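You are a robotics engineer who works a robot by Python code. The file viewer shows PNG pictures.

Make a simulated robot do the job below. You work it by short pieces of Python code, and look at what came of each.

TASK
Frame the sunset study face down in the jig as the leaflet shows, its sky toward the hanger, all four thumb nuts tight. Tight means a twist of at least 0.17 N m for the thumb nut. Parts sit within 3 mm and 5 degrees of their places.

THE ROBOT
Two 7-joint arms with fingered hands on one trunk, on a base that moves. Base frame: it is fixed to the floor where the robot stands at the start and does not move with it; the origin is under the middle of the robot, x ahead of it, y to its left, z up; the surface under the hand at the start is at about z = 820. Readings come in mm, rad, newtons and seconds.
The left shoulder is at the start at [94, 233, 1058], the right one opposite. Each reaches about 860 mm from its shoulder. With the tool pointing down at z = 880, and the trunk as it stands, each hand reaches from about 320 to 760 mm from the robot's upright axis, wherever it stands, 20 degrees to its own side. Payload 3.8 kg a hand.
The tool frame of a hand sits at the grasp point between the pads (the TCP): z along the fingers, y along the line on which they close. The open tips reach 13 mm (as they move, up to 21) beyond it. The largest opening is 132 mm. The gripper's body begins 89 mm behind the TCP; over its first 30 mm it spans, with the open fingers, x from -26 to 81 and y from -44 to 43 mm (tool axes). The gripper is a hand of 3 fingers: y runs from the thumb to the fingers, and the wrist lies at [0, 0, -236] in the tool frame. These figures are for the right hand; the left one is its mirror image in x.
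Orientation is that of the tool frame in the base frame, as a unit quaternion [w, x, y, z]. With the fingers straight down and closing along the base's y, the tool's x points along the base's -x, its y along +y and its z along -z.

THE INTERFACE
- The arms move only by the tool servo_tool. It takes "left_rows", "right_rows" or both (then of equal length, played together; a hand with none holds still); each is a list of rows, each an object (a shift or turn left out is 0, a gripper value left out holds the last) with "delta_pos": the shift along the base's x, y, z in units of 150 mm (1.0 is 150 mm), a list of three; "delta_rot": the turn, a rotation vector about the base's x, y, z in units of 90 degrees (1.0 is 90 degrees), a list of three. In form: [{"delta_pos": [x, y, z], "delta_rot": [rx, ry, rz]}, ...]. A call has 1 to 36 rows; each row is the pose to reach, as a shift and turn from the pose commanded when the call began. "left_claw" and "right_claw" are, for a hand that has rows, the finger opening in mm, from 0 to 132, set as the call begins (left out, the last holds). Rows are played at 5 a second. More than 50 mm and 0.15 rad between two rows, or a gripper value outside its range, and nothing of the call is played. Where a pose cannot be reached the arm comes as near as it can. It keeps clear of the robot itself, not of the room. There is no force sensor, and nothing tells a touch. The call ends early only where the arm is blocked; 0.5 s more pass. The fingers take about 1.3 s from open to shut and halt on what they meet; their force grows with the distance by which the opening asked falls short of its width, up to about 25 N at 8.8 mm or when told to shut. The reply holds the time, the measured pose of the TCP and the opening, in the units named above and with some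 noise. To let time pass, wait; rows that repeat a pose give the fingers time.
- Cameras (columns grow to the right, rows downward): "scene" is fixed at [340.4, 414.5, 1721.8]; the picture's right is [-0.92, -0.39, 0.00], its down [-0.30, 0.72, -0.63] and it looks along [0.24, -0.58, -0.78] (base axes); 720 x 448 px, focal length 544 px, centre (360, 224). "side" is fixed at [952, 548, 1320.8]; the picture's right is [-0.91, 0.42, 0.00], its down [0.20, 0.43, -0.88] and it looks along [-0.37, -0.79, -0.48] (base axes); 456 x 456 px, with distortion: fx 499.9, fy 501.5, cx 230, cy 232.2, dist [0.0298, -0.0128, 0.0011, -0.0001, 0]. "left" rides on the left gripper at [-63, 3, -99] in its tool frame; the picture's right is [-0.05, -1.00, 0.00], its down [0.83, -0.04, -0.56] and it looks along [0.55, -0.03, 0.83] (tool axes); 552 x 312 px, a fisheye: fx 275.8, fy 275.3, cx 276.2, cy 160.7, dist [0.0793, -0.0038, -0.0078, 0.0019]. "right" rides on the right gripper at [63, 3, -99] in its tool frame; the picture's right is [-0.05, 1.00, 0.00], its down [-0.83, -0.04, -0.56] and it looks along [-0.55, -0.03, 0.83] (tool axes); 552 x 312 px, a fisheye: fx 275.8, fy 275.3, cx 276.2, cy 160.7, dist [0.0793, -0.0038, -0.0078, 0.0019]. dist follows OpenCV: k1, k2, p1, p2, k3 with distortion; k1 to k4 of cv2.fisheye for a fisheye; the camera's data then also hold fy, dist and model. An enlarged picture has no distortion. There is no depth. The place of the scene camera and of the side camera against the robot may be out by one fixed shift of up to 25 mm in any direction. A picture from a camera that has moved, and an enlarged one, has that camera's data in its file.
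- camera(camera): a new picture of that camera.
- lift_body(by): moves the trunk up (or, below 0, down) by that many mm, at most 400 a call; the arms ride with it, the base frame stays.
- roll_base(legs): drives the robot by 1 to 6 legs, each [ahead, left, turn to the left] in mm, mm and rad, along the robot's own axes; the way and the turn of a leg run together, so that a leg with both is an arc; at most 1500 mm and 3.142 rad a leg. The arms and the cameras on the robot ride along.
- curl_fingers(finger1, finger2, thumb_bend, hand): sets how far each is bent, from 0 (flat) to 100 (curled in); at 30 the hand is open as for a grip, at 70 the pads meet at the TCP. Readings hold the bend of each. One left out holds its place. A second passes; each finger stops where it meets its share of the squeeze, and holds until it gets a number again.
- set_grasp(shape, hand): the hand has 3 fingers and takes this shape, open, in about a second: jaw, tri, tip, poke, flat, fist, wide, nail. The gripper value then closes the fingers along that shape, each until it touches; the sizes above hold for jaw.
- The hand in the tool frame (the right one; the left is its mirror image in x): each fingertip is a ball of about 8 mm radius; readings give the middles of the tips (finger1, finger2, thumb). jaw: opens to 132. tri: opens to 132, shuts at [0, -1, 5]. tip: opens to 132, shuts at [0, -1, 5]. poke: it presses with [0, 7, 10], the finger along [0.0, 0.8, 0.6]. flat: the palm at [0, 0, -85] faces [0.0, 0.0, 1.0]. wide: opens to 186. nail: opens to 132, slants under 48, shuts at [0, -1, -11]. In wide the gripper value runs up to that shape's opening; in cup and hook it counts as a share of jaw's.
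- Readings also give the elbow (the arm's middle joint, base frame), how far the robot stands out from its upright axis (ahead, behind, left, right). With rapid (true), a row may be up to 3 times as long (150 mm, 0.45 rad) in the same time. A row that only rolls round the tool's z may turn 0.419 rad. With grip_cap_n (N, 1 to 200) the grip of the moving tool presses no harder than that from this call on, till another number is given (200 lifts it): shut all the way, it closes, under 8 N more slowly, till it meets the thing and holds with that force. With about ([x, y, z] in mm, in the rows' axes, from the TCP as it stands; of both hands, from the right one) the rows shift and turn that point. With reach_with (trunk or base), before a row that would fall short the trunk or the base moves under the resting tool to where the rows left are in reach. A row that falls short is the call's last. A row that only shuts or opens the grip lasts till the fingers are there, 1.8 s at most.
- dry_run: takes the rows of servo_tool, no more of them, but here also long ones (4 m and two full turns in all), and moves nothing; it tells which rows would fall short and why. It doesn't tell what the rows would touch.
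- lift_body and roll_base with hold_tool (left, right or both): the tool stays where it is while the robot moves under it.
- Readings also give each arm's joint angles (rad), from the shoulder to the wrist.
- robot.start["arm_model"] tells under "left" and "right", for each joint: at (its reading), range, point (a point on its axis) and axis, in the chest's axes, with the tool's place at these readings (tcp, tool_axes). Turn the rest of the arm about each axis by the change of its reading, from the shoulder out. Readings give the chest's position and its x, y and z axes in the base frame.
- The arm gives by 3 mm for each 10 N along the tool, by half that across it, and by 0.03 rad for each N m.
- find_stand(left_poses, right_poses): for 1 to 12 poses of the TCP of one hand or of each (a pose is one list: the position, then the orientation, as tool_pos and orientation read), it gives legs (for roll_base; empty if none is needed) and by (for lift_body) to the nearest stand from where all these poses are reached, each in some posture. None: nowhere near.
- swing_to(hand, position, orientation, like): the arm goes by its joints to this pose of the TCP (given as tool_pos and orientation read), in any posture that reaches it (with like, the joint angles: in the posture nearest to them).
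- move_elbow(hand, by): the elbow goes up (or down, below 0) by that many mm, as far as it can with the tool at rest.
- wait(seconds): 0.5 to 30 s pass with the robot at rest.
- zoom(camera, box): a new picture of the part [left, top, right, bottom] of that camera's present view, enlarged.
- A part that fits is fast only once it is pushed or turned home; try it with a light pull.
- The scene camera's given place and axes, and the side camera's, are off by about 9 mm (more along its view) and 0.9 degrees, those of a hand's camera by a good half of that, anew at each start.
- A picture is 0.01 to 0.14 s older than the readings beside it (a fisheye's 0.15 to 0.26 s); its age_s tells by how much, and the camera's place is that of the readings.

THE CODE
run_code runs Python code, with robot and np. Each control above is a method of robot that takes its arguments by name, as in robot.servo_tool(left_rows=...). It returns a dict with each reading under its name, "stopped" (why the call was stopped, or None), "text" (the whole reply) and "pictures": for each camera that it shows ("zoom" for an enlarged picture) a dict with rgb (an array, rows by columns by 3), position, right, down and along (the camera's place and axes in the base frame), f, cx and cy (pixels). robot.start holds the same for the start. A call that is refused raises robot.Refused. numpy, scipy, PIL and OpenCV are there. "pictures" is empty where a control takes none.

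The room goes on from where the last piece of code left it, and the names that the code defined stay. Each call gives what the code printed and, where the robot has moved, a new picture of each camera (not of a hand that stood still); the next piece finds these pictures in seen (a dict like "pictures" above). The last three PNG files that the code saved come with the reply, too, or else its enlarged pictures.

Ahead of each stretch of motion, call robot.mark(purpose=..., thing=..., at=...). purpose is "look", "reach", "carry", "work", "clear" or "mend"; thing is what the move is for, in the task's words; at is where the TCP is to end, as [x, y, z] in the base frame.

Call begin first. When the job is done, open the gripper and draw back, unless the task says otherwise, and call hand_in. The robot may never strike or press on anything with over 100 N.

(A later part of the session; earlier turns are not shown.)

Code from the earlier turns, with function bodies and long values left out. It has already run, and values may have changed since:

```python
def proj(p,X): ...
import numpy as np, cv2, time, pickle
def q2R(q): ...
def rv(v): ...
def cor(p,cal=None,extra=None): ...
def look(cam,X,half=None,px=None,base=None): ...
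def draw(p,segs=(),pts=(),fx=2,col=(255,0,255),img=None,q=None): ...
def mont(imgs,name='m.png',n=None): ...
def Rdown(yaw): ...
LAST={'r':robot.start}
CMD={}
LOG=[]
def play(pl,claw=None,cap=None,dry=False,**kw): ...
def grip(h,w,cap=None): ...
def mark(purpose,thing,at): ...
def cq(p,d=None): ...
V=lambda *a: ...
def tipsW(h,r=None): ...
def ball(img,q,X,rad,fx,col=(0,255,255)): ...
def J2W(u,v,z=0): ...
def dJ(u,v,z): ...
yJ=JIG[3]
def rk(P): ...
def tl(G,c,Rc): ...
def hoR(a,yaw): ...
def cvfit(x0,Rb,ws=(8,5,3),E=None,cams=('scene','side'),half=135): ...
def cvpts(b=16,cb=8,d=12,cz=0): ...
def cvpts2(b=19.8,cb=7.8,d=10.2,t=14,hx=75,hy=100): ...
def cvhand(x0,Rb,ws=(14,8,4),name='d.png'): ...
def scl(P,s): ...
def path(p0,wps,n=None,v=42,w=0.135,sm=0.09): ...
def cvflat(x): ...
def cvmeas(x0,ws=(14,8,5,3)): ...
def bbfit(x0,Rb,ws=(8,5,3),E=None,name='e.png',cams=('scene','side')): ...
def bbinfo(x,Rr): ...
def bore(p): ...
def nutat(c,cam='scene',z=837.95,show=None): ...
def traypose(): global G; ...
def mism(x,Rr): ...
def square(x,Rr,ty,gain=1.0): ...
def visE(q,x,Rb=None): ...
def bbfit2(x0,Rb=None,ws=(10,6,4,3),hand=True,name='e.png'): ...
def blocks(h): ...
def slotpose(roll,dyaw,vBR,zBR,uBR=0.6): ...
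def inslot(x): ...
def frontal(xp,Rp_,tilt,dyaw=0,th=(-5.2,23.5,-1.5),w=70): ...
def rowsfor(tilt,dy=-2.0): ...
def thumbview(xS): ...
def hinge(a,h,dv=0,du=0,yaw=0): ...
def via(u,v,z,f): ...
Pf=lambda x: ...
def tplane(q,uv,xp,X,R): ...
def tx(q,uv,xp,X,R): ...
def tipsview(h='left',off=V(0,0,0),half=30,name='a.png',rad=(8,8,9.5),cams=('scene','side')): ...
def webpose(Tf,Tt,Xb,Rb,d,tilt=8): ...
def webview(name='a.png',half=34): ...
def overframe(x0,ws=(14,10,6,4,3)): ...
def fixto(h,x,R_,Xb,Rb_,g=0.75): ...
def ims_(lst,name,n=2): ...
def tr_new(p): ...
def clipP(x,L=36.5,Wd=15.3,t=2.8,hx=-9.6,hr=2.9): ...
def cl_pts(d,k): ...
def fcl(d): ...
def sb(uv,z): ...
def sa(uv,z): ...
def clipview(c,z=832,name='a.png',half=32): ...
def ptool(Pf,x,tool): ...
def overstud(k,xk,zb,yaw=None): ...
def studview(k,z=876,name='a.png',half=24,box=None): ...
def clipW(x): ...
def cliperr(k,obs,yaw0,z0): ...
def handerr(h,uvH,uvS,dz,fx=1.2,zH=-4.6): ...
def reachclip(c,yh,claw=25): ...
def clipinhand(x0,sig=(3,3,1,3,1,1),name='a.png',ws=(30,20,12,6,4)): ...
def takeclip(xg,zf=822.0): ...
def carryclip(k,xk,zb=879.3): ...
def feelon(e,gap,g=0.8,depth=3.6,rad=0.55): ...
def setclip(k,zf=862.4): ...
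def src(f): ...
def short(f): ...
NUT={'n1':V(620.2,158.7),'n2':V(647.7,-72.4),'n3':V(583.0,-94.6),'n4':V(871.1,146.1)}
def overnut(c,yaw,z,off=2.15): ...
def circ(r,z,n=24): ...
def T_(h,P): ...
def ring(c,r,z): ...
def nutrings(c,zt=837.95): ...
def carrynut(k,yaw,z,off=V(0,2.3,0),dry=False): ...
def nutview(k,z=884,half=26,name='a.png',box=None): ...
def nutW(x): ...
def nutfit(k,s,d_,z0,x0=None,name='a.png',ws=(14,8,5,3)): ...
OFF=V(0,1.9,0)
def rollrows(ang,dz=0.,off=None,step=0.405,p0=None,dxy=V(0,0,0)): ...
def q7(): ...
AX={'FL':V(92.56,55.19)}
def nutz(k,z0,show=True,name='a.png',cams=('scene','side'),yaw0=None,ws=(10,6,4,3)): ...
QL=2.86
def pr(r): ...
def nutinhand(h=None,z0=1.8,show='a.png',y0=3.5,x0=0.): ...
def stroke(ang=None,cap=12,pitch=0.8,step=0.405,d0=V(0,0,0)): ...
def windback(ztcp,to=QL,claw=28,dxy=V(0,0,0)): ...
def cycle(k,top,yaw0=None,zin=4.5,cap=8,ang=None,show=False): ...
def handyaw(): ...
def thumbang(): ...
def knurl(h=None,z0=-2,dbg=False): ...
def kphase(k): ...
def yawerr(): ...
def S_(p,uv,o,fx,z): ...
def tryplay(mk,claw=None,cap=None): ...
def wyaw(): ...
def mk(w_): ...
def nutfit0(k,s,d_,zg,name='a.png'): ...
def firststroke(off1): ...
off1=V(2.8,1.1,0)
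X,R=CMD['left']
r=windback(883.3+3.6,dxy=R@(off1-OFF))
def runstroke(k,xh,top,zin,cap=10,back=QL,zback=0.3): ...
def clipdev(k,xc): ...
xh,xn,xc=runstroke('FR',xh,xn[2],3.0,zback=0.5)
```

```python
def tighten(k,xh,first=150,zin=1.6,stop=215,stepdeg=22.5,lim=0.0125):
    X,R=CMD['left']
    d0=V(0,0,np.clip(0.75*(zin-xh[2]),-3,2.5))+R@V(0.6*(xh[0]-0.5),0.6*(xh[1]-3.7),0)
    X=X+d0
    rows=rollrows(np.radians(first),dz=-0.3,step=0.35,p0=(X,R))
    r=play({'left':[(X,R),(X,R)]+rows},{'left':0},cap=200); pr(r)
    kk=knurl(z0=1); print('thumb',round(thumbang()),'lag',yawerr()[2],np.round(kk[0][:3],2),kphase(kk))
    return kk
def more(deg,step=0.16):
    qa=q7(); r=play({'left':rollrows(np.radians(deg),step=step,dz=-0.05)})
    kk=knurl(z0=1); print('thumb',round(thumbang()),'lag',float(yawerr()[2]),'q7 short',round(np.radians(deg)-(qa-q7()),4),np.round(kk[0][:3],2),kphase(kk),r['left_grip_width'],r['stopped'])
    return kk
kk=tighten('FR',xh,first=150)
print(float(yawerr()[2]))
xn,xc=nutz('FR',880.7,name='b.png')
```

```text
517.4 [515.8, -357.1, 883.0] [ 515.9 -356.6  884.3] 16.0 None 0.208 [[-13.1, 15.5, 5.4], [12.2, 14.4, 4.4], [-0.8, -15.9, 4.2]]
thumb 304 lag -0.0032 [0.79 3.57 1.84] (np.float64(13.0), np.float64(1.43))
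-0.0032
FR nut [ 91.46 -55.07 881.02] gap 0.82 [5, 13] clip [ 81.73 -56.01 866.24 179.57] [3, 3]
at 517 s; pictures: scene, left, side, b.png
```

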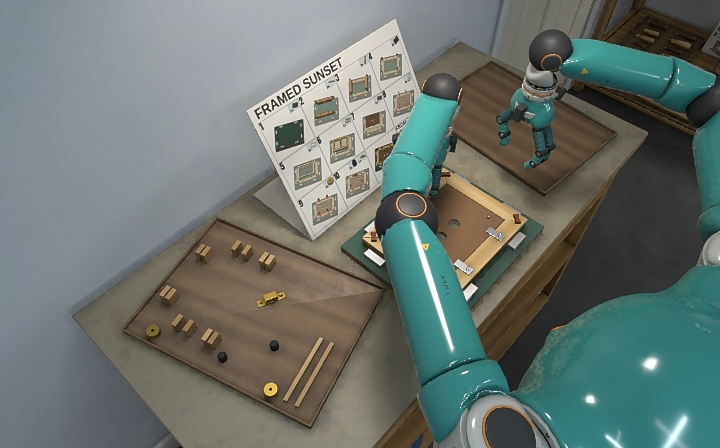

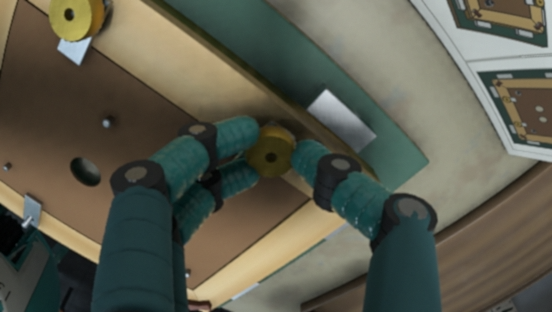

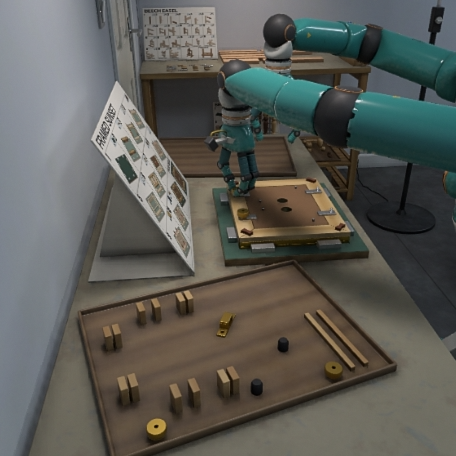

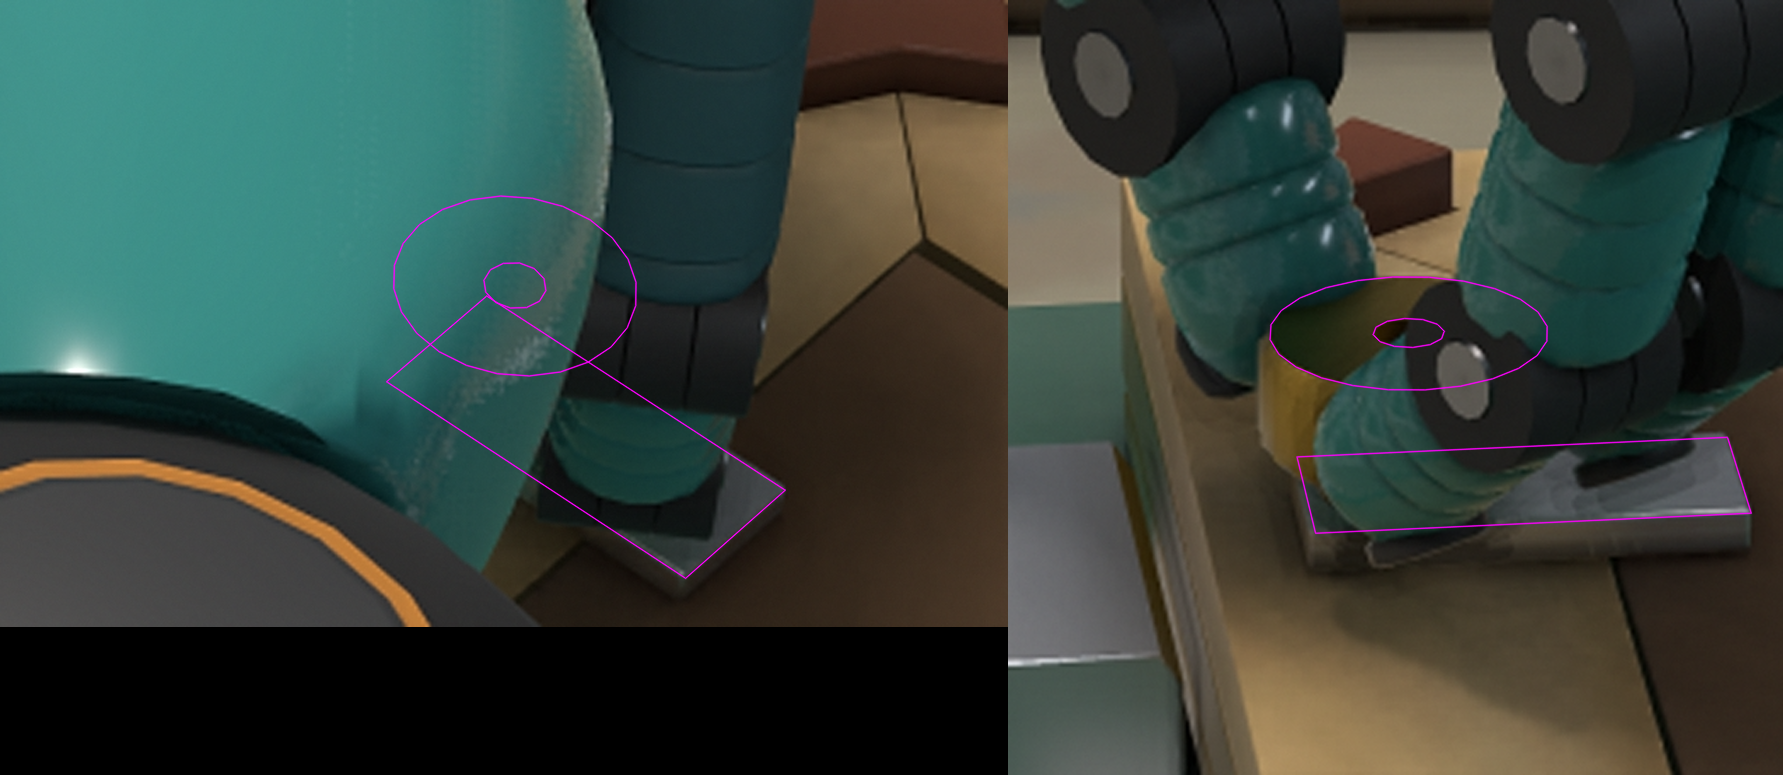

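```python
kk=more(37.5,0.22)
if yawerr()[2]<0.0125: kk=more(22.5)
if yawerr()[2]<0.0125: kk=more(22.5)
xn,xc=nutz('FR',880.7,name='b.png')
```

```text
thumb 266 lag 0.0039 q7 short 0.0115 [0.79 3.59 1.71] (np.float64(11.5), np.float64(1.78)) 16.0 None
thumb 244 lag 0.0025 q7 short 0.0017 [0.64 3.68 1.59] (np.float64(10.0), np.float64(1.86)) 16.0 None
thumb 221 lag 0.009 q7 short 0.0107 [0.78 3.53 1.69] (np.float64(8.0), np.float64(1.75)) 16.1 None
FR nut [ 91.55 -55.8  880.61] gap 0.41 [9, 12] clip [ 81.83 -56.47 866.2  179.  ] [3, 4]
at 521 s; pictures: scene, left, side, b.png
```

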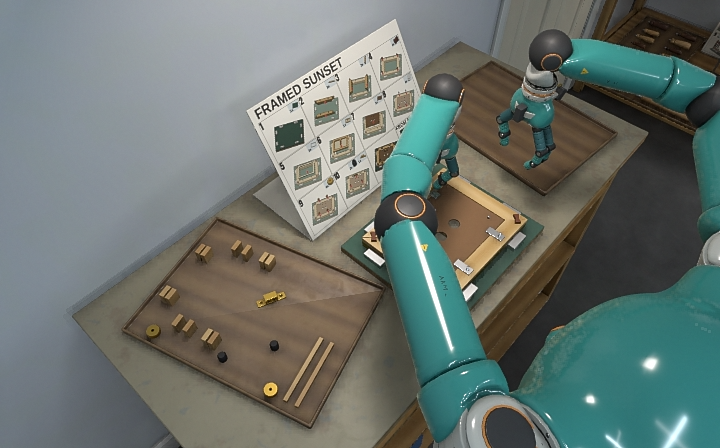

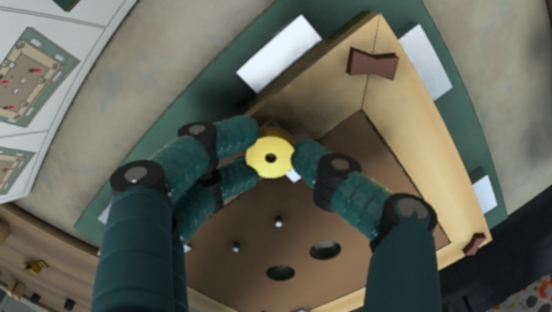

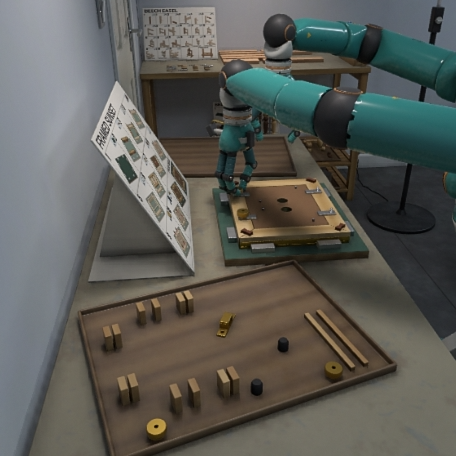

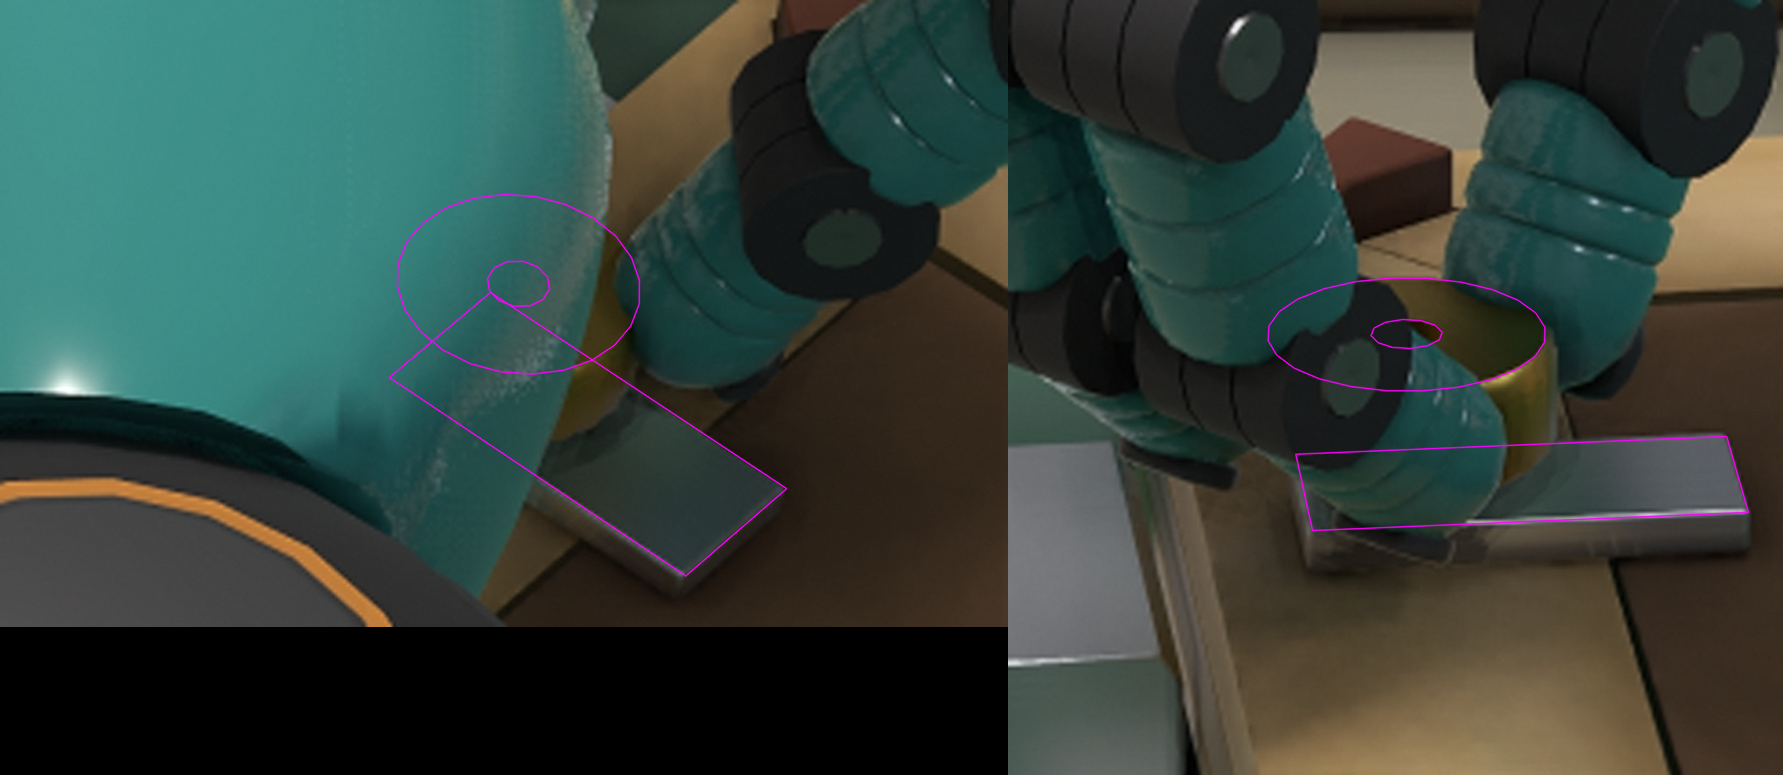

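```python
kk=more(22.5)
if yawerr()[2]<0.0135: kk=more(18)
xn,xc=nutz('FR',880.7,name='b.png')
```

```text
thumb 199 lag 0.0062 q7 short 0.0017 [0.89 3.56 1.34] (np.float64(5.5), np.float64(1.61)) 16.2 None
thumb 181 lag 0.0123 q7 short 0.0092 [1.06 3.88 1.81] (np.float64(5.0), np.float64(1.27)) 16.2 None
FR nut [ 91.77 -55.67 880.77] gap 0.57 [14, 19] clip [ 81.97 -56.4  866.39 179.33] [3, 2]
at 523 s; pictures: scene, left, side, b.png
```

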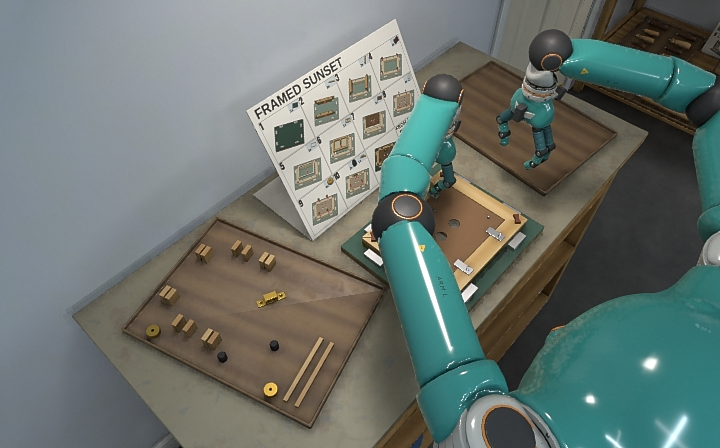

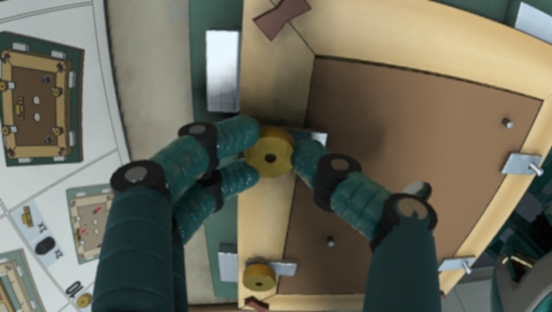

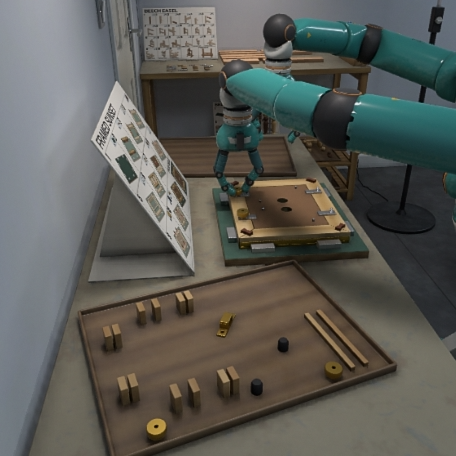

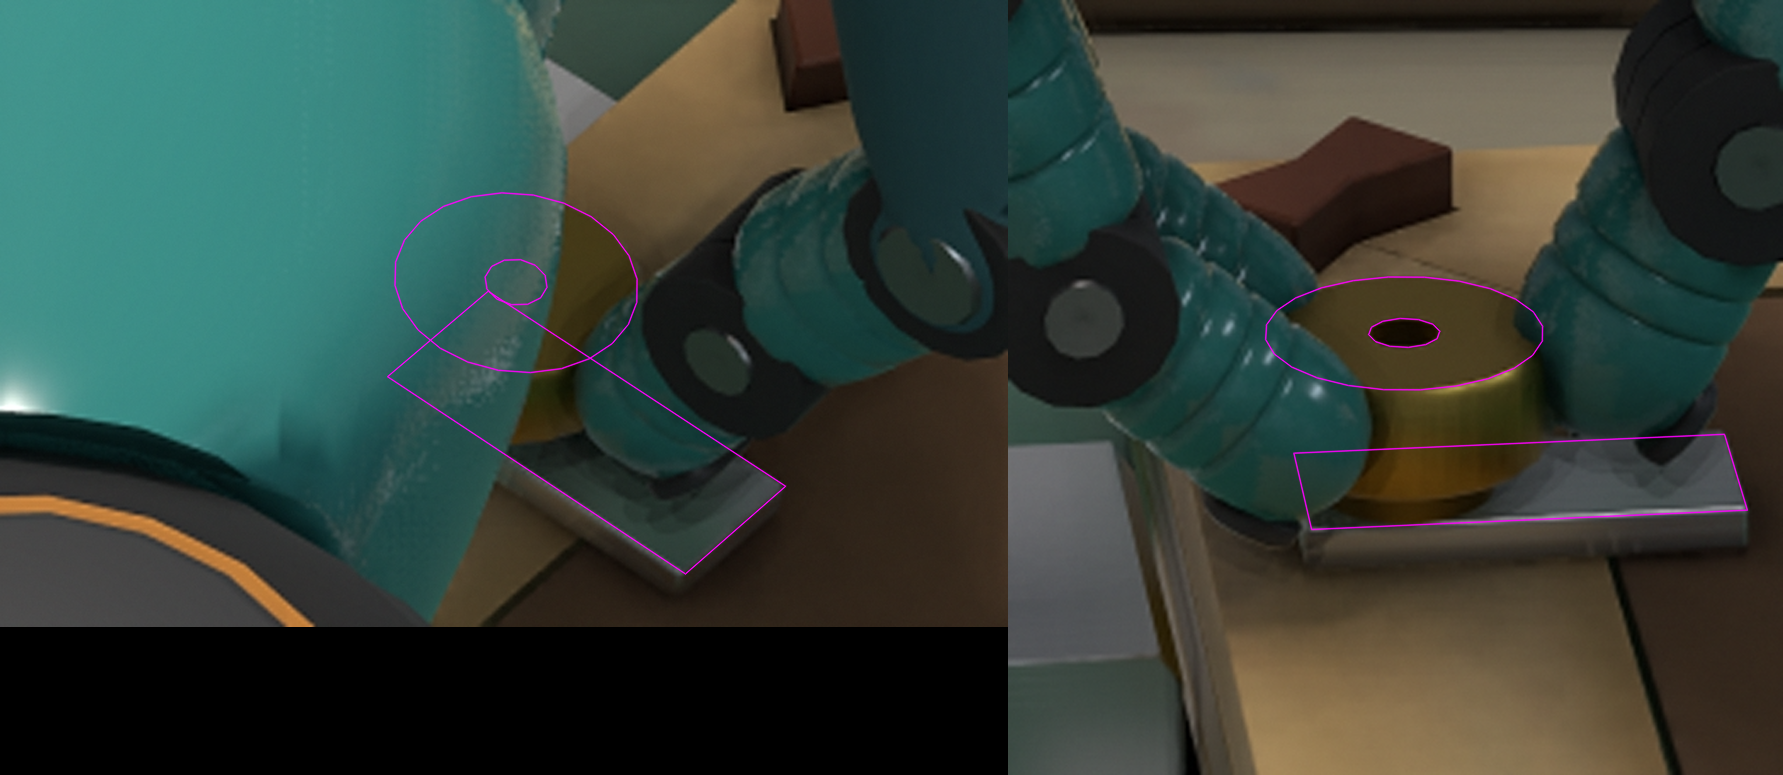

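```python
k0=kk
k1=more(7.5,0.08)
mont([np.clip(k[1][:115]*2.2,0,255).astype(np.uint8) for k in (k0,k1)],'a.png',1)
def face(k):
    x,strip,h=k; q=cor(h); Xt,Rt=h['tool']
    g=np.arange(-12,12.01,0.06); A,B=np.meshgrid(g,g)
    pts=np.c_[x[0]+B.ravel(),x[1]-A.ravel(),np.full(A.size,x[2])]
    uv=proj(q,pts@Rt.T+Xt).astype(np.float32)-0.5
    im=cv2.remap(h['rgb'],uv[:,0].reshape(A.shape),uv[:,1].reshape(A.shape),cv2.INTER_CUBIC).astype(np.float32).mean(2)
    m=((A**2+B**2)<10.3**2)&((A**2+B**2)>3.5**2); m=m.astype(np.float32)
    lo=cv2.GaussianBlur(im*m,(0,0),16)/np.maximum(cv2.GaussianBlur(m,(0,0),16),1e-3)
    hp=cv2.GaussianBlur((im-lo)*m,(0,0),2)
    return np.repeat(np.clip(128+hp*70,0,255).astype(np.uint8)[...,None],3,2)
mont([k0[2]['rgb'],k1[2]['rgb'],face(k0),face(k1)],'b.png',2)
```

```text
thumb 173 lag 0.0178 q7 short 0.0019 [1.2  3.89 1.65] (np.float64(4.75), np.float64(1.26)) 16.2 None
at 524 s; pictures: scene, left, side, a.png, b.png
```

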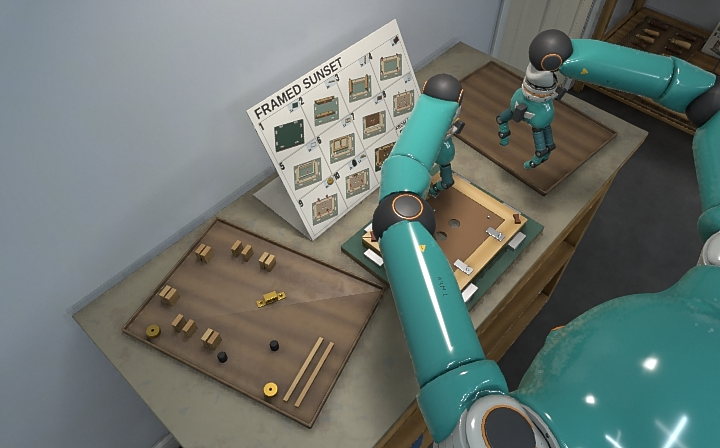

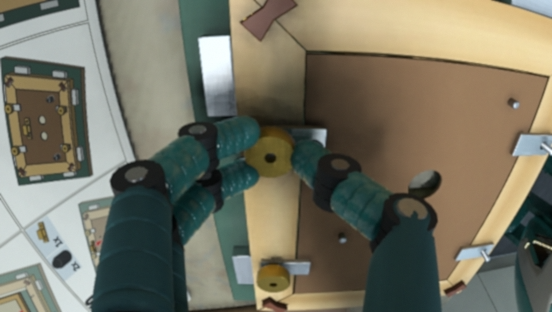

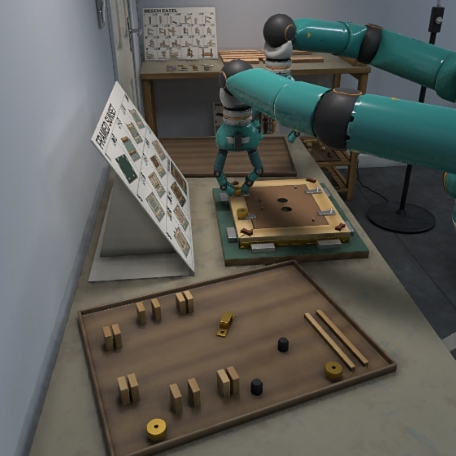

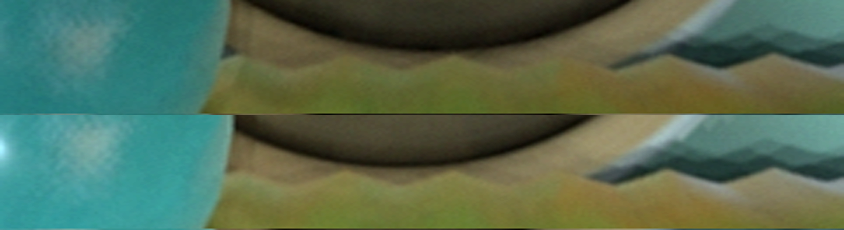

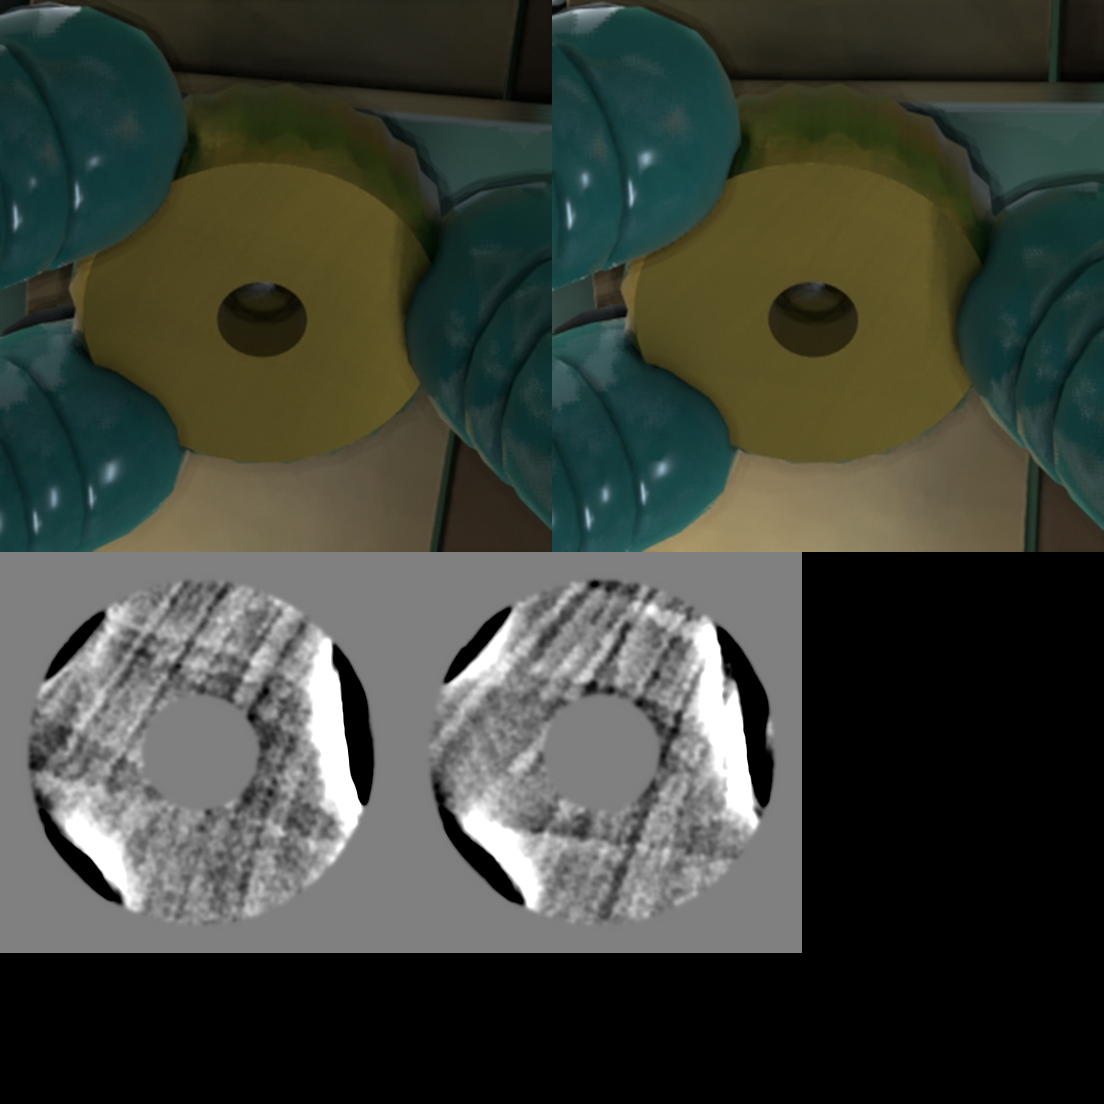

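```python
am=robot.start['arm_model']['left']
print(type(am), list(am.keys()) if isinstance(am,dict) else len(am))
def fkR(r):
    js=am['joints'] if 'joints' in am else am
    q=r['left_joint angles']; M=np.eye(3)
    for j,a in zip(js,q): M=M@rv(np.array(j['axis'])*(a-j['at']))
    Ch=np.array(r['chest axes']).T
    return Ch@M@np.array(am['tool_axes']).T
print(LOG[-1].keys() if isinstance(LOG[-1],dict) else type(LOG[-1]))
for r in LOG[-50:]:
    r=r if isinstance(r,dict) else r[-1]
    try:
        Rf=fkR(r); Rm=q2R(r['left_orientation'])
        f=lambda R:(np.degrees(np.arctan2(-R[1,0],-R[0,0]))-yJ-90)%360
        print(r['t'],round(f(Rf),2),round(f(Rm),2),r['left_joint angles'],r['left_grip_width'])
    except Exception as ex: print(ex); break
```

```text
<class 'dict'> ['at', 'range', 'point', 'axis', 'slides', 'tcp', 'tool_axes']
dict_keys(['stopped', 'text', 't', 'left_tool_pos', 'left_orientation', 'left_grip_width', 'left_shape', 'left_bend', 'left_fingertips', 'left_joint angles', 'left_elbow', 'right_tool_pos', 'right_orientation', 'right_grip_width', 'right_shape', 'right_bend', 'right_fingertips', 'right_joint angles', 'right_elbow', "left joints allow a turn about the tool's z of", 'trunk travel left (down, up)', 'robot x, y, heading', 'stands out', 'chest position', 'chest axes'])
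string indices must be integers, not 'str'
at 524 s; pictures: none, as the robot has not moved
```

```python
def fkR(r):
    q=r['left_joint angles']; M=np.eye(3)
    for ax,a0,a in zip(am['axis'],am['at'],q): M=M@rv(np.array(ax)*(a-a0))
    Ch=np.array(r['chest axes']).T
    return Ch@M@np.array(am['tool_axes']).T
fth=lambda R:(np.degrees(np.arctan2(-R[1,0],-R[0,0]))-yJ-90)%360
last=None
for r in LOG:
    if r['t']<450 or r['t']==last: continue
    last=r['t']
    print(r['t'],round(fth(fkR(r)),2),round(fth(q2R(r['left_orientation'])),2),r['left_joint angles'],r['left_grip_width'])
```

```text
451.2 263.05 262.94 [2.049, 0.679, -1.316, 1.333, -1.485, 1.592, -0.316] 24.7
453.0 274.83 274.84 [2.049, 0.677, -1.321, 1.332, -1.485, 1.588, -0.11] 15.3
453.9 282.29 282.32 [2.053, 0.672, -1.323, 1.323, -1.482, 1.59, 0.017] 15.5
454.6 282.41 282.43 [2.053, 0.672, -1.323, 1.323, -1.482, 1.59, 0.019] 16.3
456.4 218.32 218.46 [2.032, 0.674, -1.292, 1.339, -1.506, 1.609, -1.089] 15.6
459.0 16.26 16.09 [2.086, 0.691, -1.382, 1.33, -1.438, 1.553, 1.648] 27.7
460.0 16.03 16.01 [2.086, 0.689, -1.382, 1.333, -1.438, 1.552, 1.649] 17.2
461.9 271.07 271.13 [2.047, 0.668, -1.314, 1.323, -1.491, 1.599, -0.176] 17.3
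463.4 219.23 219.19 [2.032, 0.667, -1.286, 1.326, -1.504, 1.618, -1.079] 16.7
464.2 211.81 211.83 [2.03, 0.674, -1.285, 1.346, -1.513, 1.614, -1.196] 16.7
465.3 210.94 211.01 [2.03, 0.674, -1.283, 1.347, -1.511, 1.616, -1.21] 34.9
470.5 3.84 3.81 [1.932, 1.168, -1.386, 1.855, -1.477, 1.459, 1.454] 28.7
471.3 3.65 3.81 [1.911, 1.157, -1.395, 1.857, -1.497, 1.44, 1.459] 28.7
472.6 3.6 3.81 [1.913, 1.157, -1.393, 1.857, -1.497, 1.44, 1.459] 17.9
475.6 17.69 17.55 [2.173, 0.272, -1.395, 0.728, -1.426, 1.592, 1.501] 16.8
477.3 17.62 17.55 [2.162, 0.286, -1.396, 0.777, -1.433, 1.574, 1.532] 17.3
478.4 17.64 17.71 [2.162, 0.279, -1.398, 0.756, -1.431, 1.58, 1.518] 17.4
479.2 17.76 17.71 [2.155, 0.278, -1.4, 0.757, -1.435, 1.571, 1.52] 17.3
482.0 126.56 126.56 [2.128, 0.264, -1.325, 0.756, -1.506, 1.6, -2.854] 17.3
486.5 94.32 94.37 [2.169, 0.279, -1.436, 0.756, -1.395, 1.557, 2.854] 29.1
491.2 126.81 126.68 [2.128, 0.272, -1.321, 0.761, -1.506, 1.602, -2.852] 16.5
496.5 94.01 93.91 [2.169, 0.278, -1.433, 0.754, -1.4, 1.559, 2.848] 26.4
501.0 126.99 126.9 [2.124, 0.276, -1.323, 0.77, -1.51, 1.599, -2.845] 15.9
505.6 93.9 94.03 [2.169, 0.267, -1.431, 0.737, -1.403, 1.56, 2.84] 27.3
510.0 127.15 127.02 [2.128, 0.274, -1.321, 0.766, -1.51, 1.604, -2.843] 16.8
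514.7 94.0 94.14 [2.169, 0.272, -1.429, 0.747, -1.401, 1.56, 2.847] 26.5
517.4 303.96 303.79 [2.145, 0.246, -1.367, 0.702, -1.461, 1.588, 0.208] 16.0
518.5 266.55 266.7 [2.142, 0.246, -1.356, 0.712, -1.475, 1.592, -0.435] 16.0
519.6 244.03 244.12 [2.142, 0.244, -1.353, 0.712, -1.482, 1.597, -0.826] 16.0
520.6 222.0 221.99 [2.138, 0.246, -1.346, 0.717, -1.487, 1.599, -1.208] 16.1
521.8 199.28 199.33 [2.135, 0.251, -1.34, 0.728, -1.492, 1.599, -1.599] 16.2
523.1 181.63 181.68 [2.133, 0.257, -1.335, 0.737, -1.494, 1.6, -1.904] 16.2
524.0 174.53 174.49 [2.133, 0.255, -1.333, 0.73, -1.497, 1.6, -2.033] 16.2
at 524 s; pictures: none, as the robot has not moved
```

```python
def release(k):
    a=fth(fkR(LAST['r']))
    mark('clear','thumb nut',CMD['left'][0]+V(0,0,45))
    r=grip('left',30,200)
    b=fth(fkR(r)); print('spring-back deg',round(a-b,2),'-> Nm',round(np.radians(a-b)/0.03,2),'rest lag',round(b-thumbang(),2))
    kk=knurl(z0=1.5); print(np.round(kk[0][:3],2),kphase(kk))
    return nutz(k,880.7,name='b.png')
xn,xc=release('FR')
```

```text
spring-back deg 1.0 -> Nm 0.58 rest lag 0.06
[1.31 3.04 2.59] (np.float64(2.0), np.float64(1.35))
FR nut [ 91.71 -56.05 880.54] gap 0.34 [12, 24] clip [ 82.08 -56.82 866.23 179.65] [2, 3]
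at 526 s; pictures: scene, left, side, b.png
```

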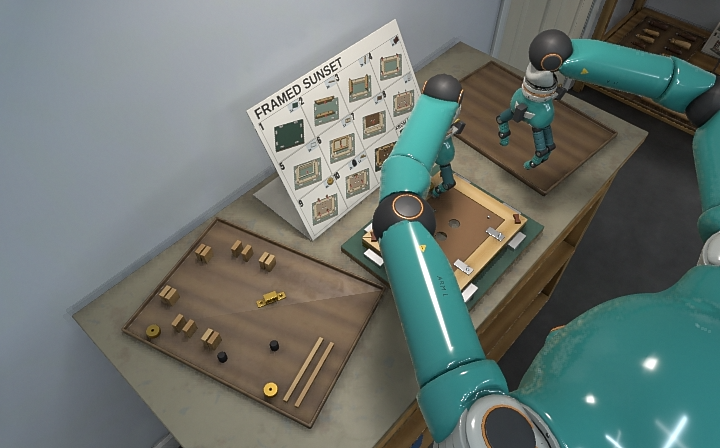

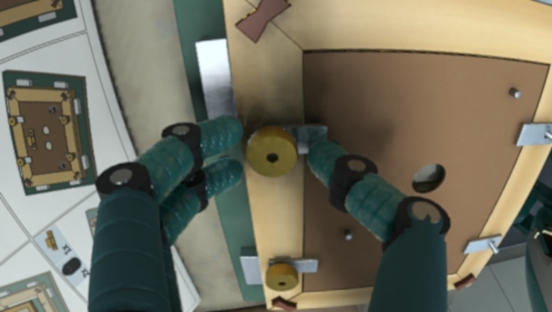

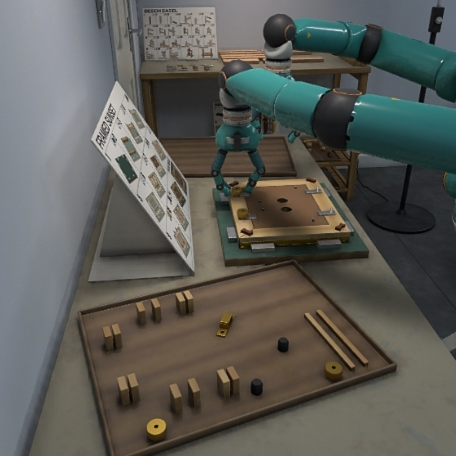

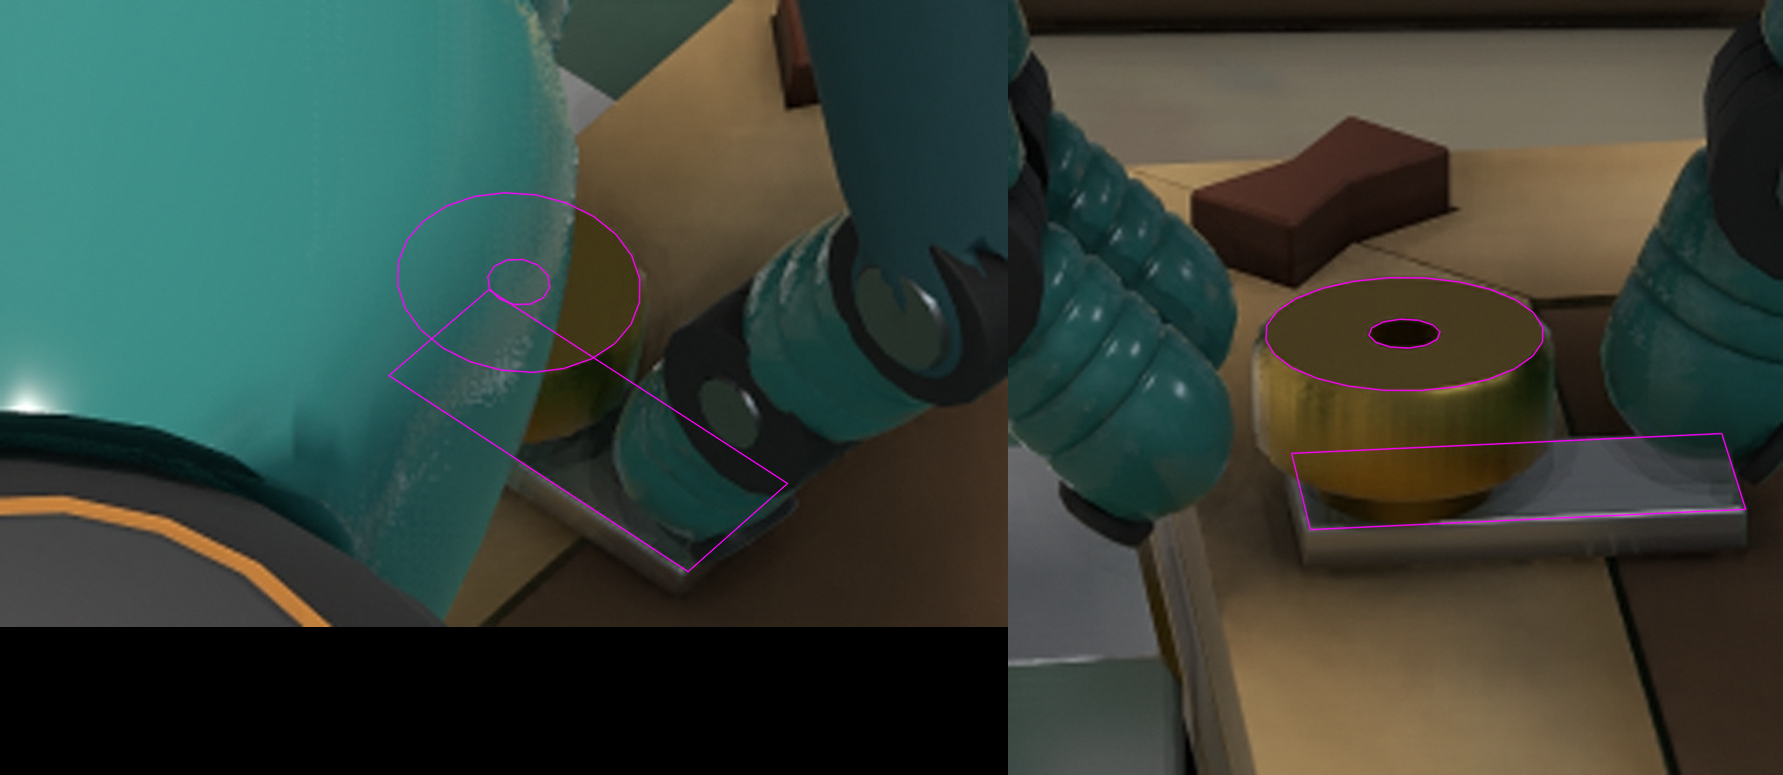

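```python
print(LOG[-1]['left_joint angles'])
X,R=CMD['left']
G=overnut(NUT['n4']+V(0,-0.5),-107,853)
def mk(w_):
    S=(X+V(0,0,6),R)
    return [S]+path(S,[(X+V(0,0,24),R),(X+dJ(0,35,42),R),(J2W(105,170,925),Rdown(-112)),(G[0]+V(-22,-28,45),G[1]),(G[0]+V(0,0,16),G[1]),G],w=0.135,v=42)
mark('reach','thumb nut',G[0]-V(0,0,12))
r=tryplay(mk,claw=30); pr(r)
def tipcheck(c,name='a.png',z=838,rr=11.5,zt=837.95):
    s=look('scene',V(c[0],c[1],z),half=36); d_=look('side',V(c[0],c[1],z),half=36)
    tw=tipsW('left'); ims=[]
    for p,q,fx in [(s,cq(s),1.3),(d_,cq(d_),1.6)]:
        im=draw(p,ring(V(c[0],c[1],0),rr,zt),fx=fx,q=q)
        for X_,rad in zip(tw,(7.5,7.5,8.7)): ball(im,q,X_,rad,fx)
        ims.append(im)
    mont(ims,name,2); print(np.round(tw,1))
    return s,d_,tw
s,d_,tw=tipcheck(NUT['n4'])
xh=nutinhand(None,15,'b.png')
```

```text
[2.131, 0.253, -1.333, 0.728, -1.497, 1.6, -2.051]
rows 19 w 0.3
530.2 [868.9, 146.1, 852.3] [869.  146.2 853. ] 30.9 None -2.923 [[-11.5, 23.0, 4.7], [12.2, 23.3, 4.9], [0.0, -23.6, 4.0]]
[[887.5 128.4 847.5]
 [894.7 151.  847.4]
 [846.3 153.  848.4]]
in hand [ 0.74  3.3  14.36]
at 530 s; pictures: scene, left, side, a.png, b.png
```

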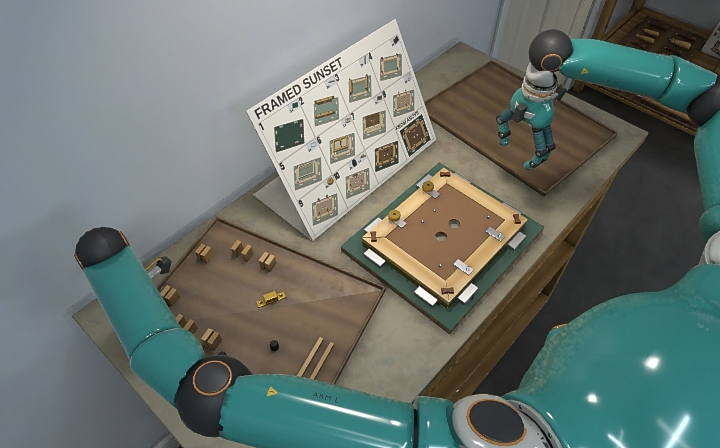

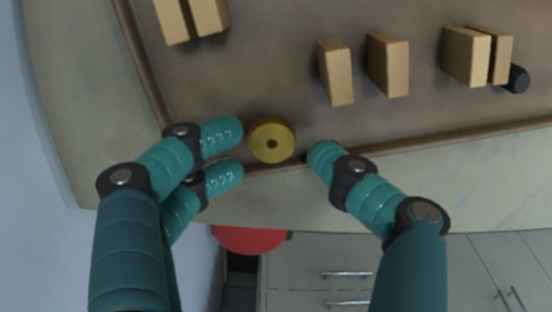

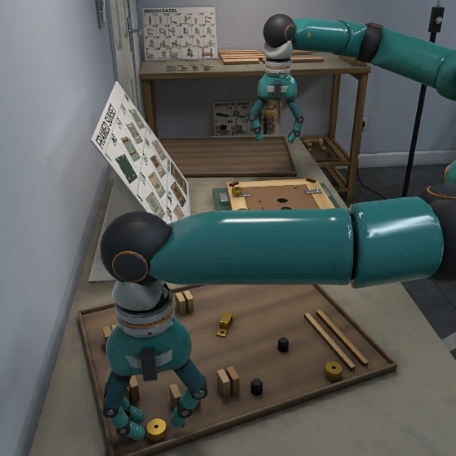

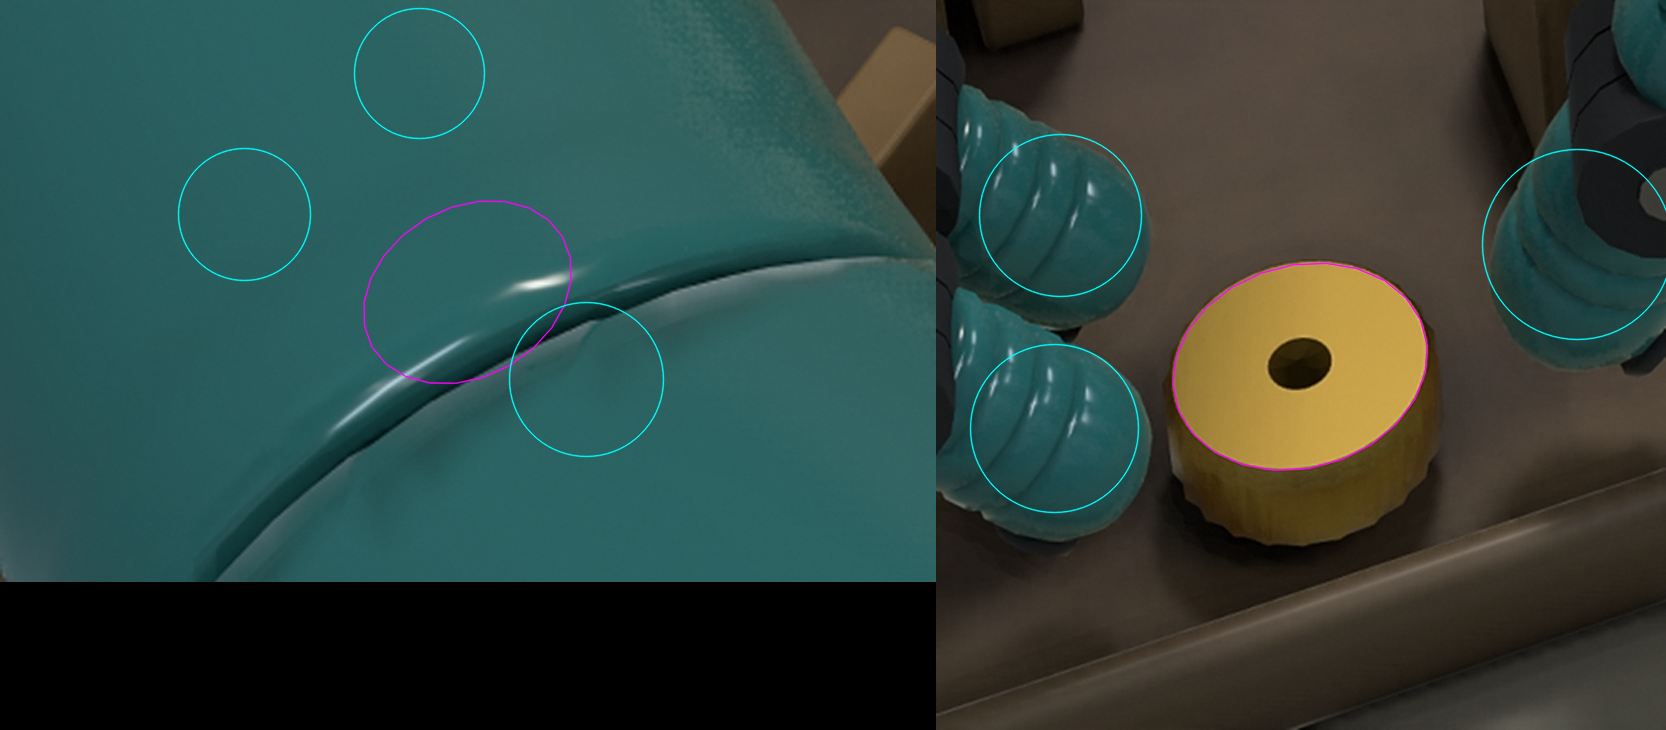

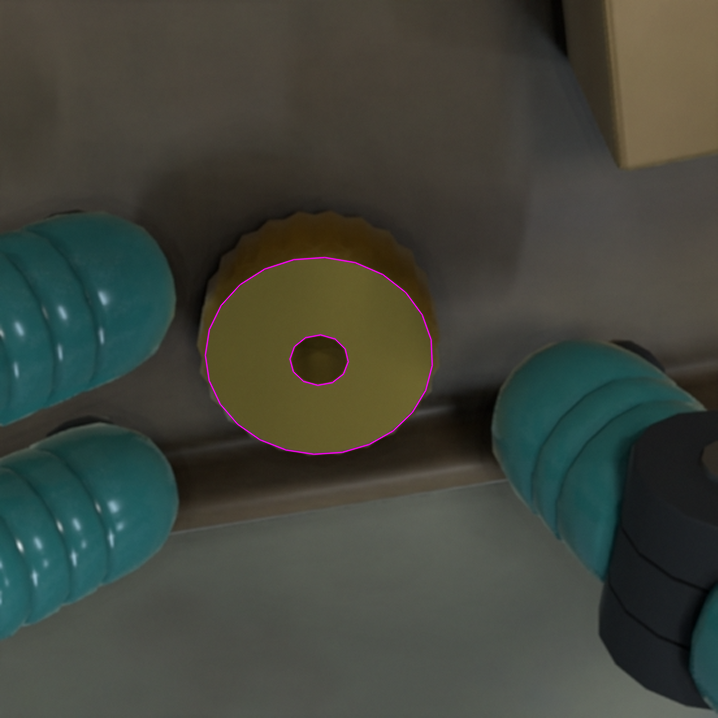

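```python
X,R=CMD['left']
r=play({'left':[(V(X[0],X[1],z_),R) for z_ in (847.5,843,840.6)]}); pr(r)
r=play({'left':[CMD['left']]*2},{'left':0},cap=12); pr(r)
xh=nutinhand(None,1,'a.png')
d_=look('side',V(*NUT['n4'],836),half=36)
mont([d_['rgb']],'b.png',1)
```

```text
531.1 [868.8, 145.0, 840.1] [869.  146.2 840.6] 30.9 None -2.922 [[-11.5, 23.0, 4.7], [12.2, 23.3, 4.9], [0.0, -23.6, 4.0]]
532.4 [868.7, 145.0, 840.1] [869.  146.2 840.6] 16.6 None -2.922 [[-11.8, 15.5, 5.0], [12.4, 15.4, 5.0], [0.7, -16.7, 4.1]]
in hand [1.27 3.49 0.48]
at 532 s; pictures: scene, left, side, a.png, b.png
```

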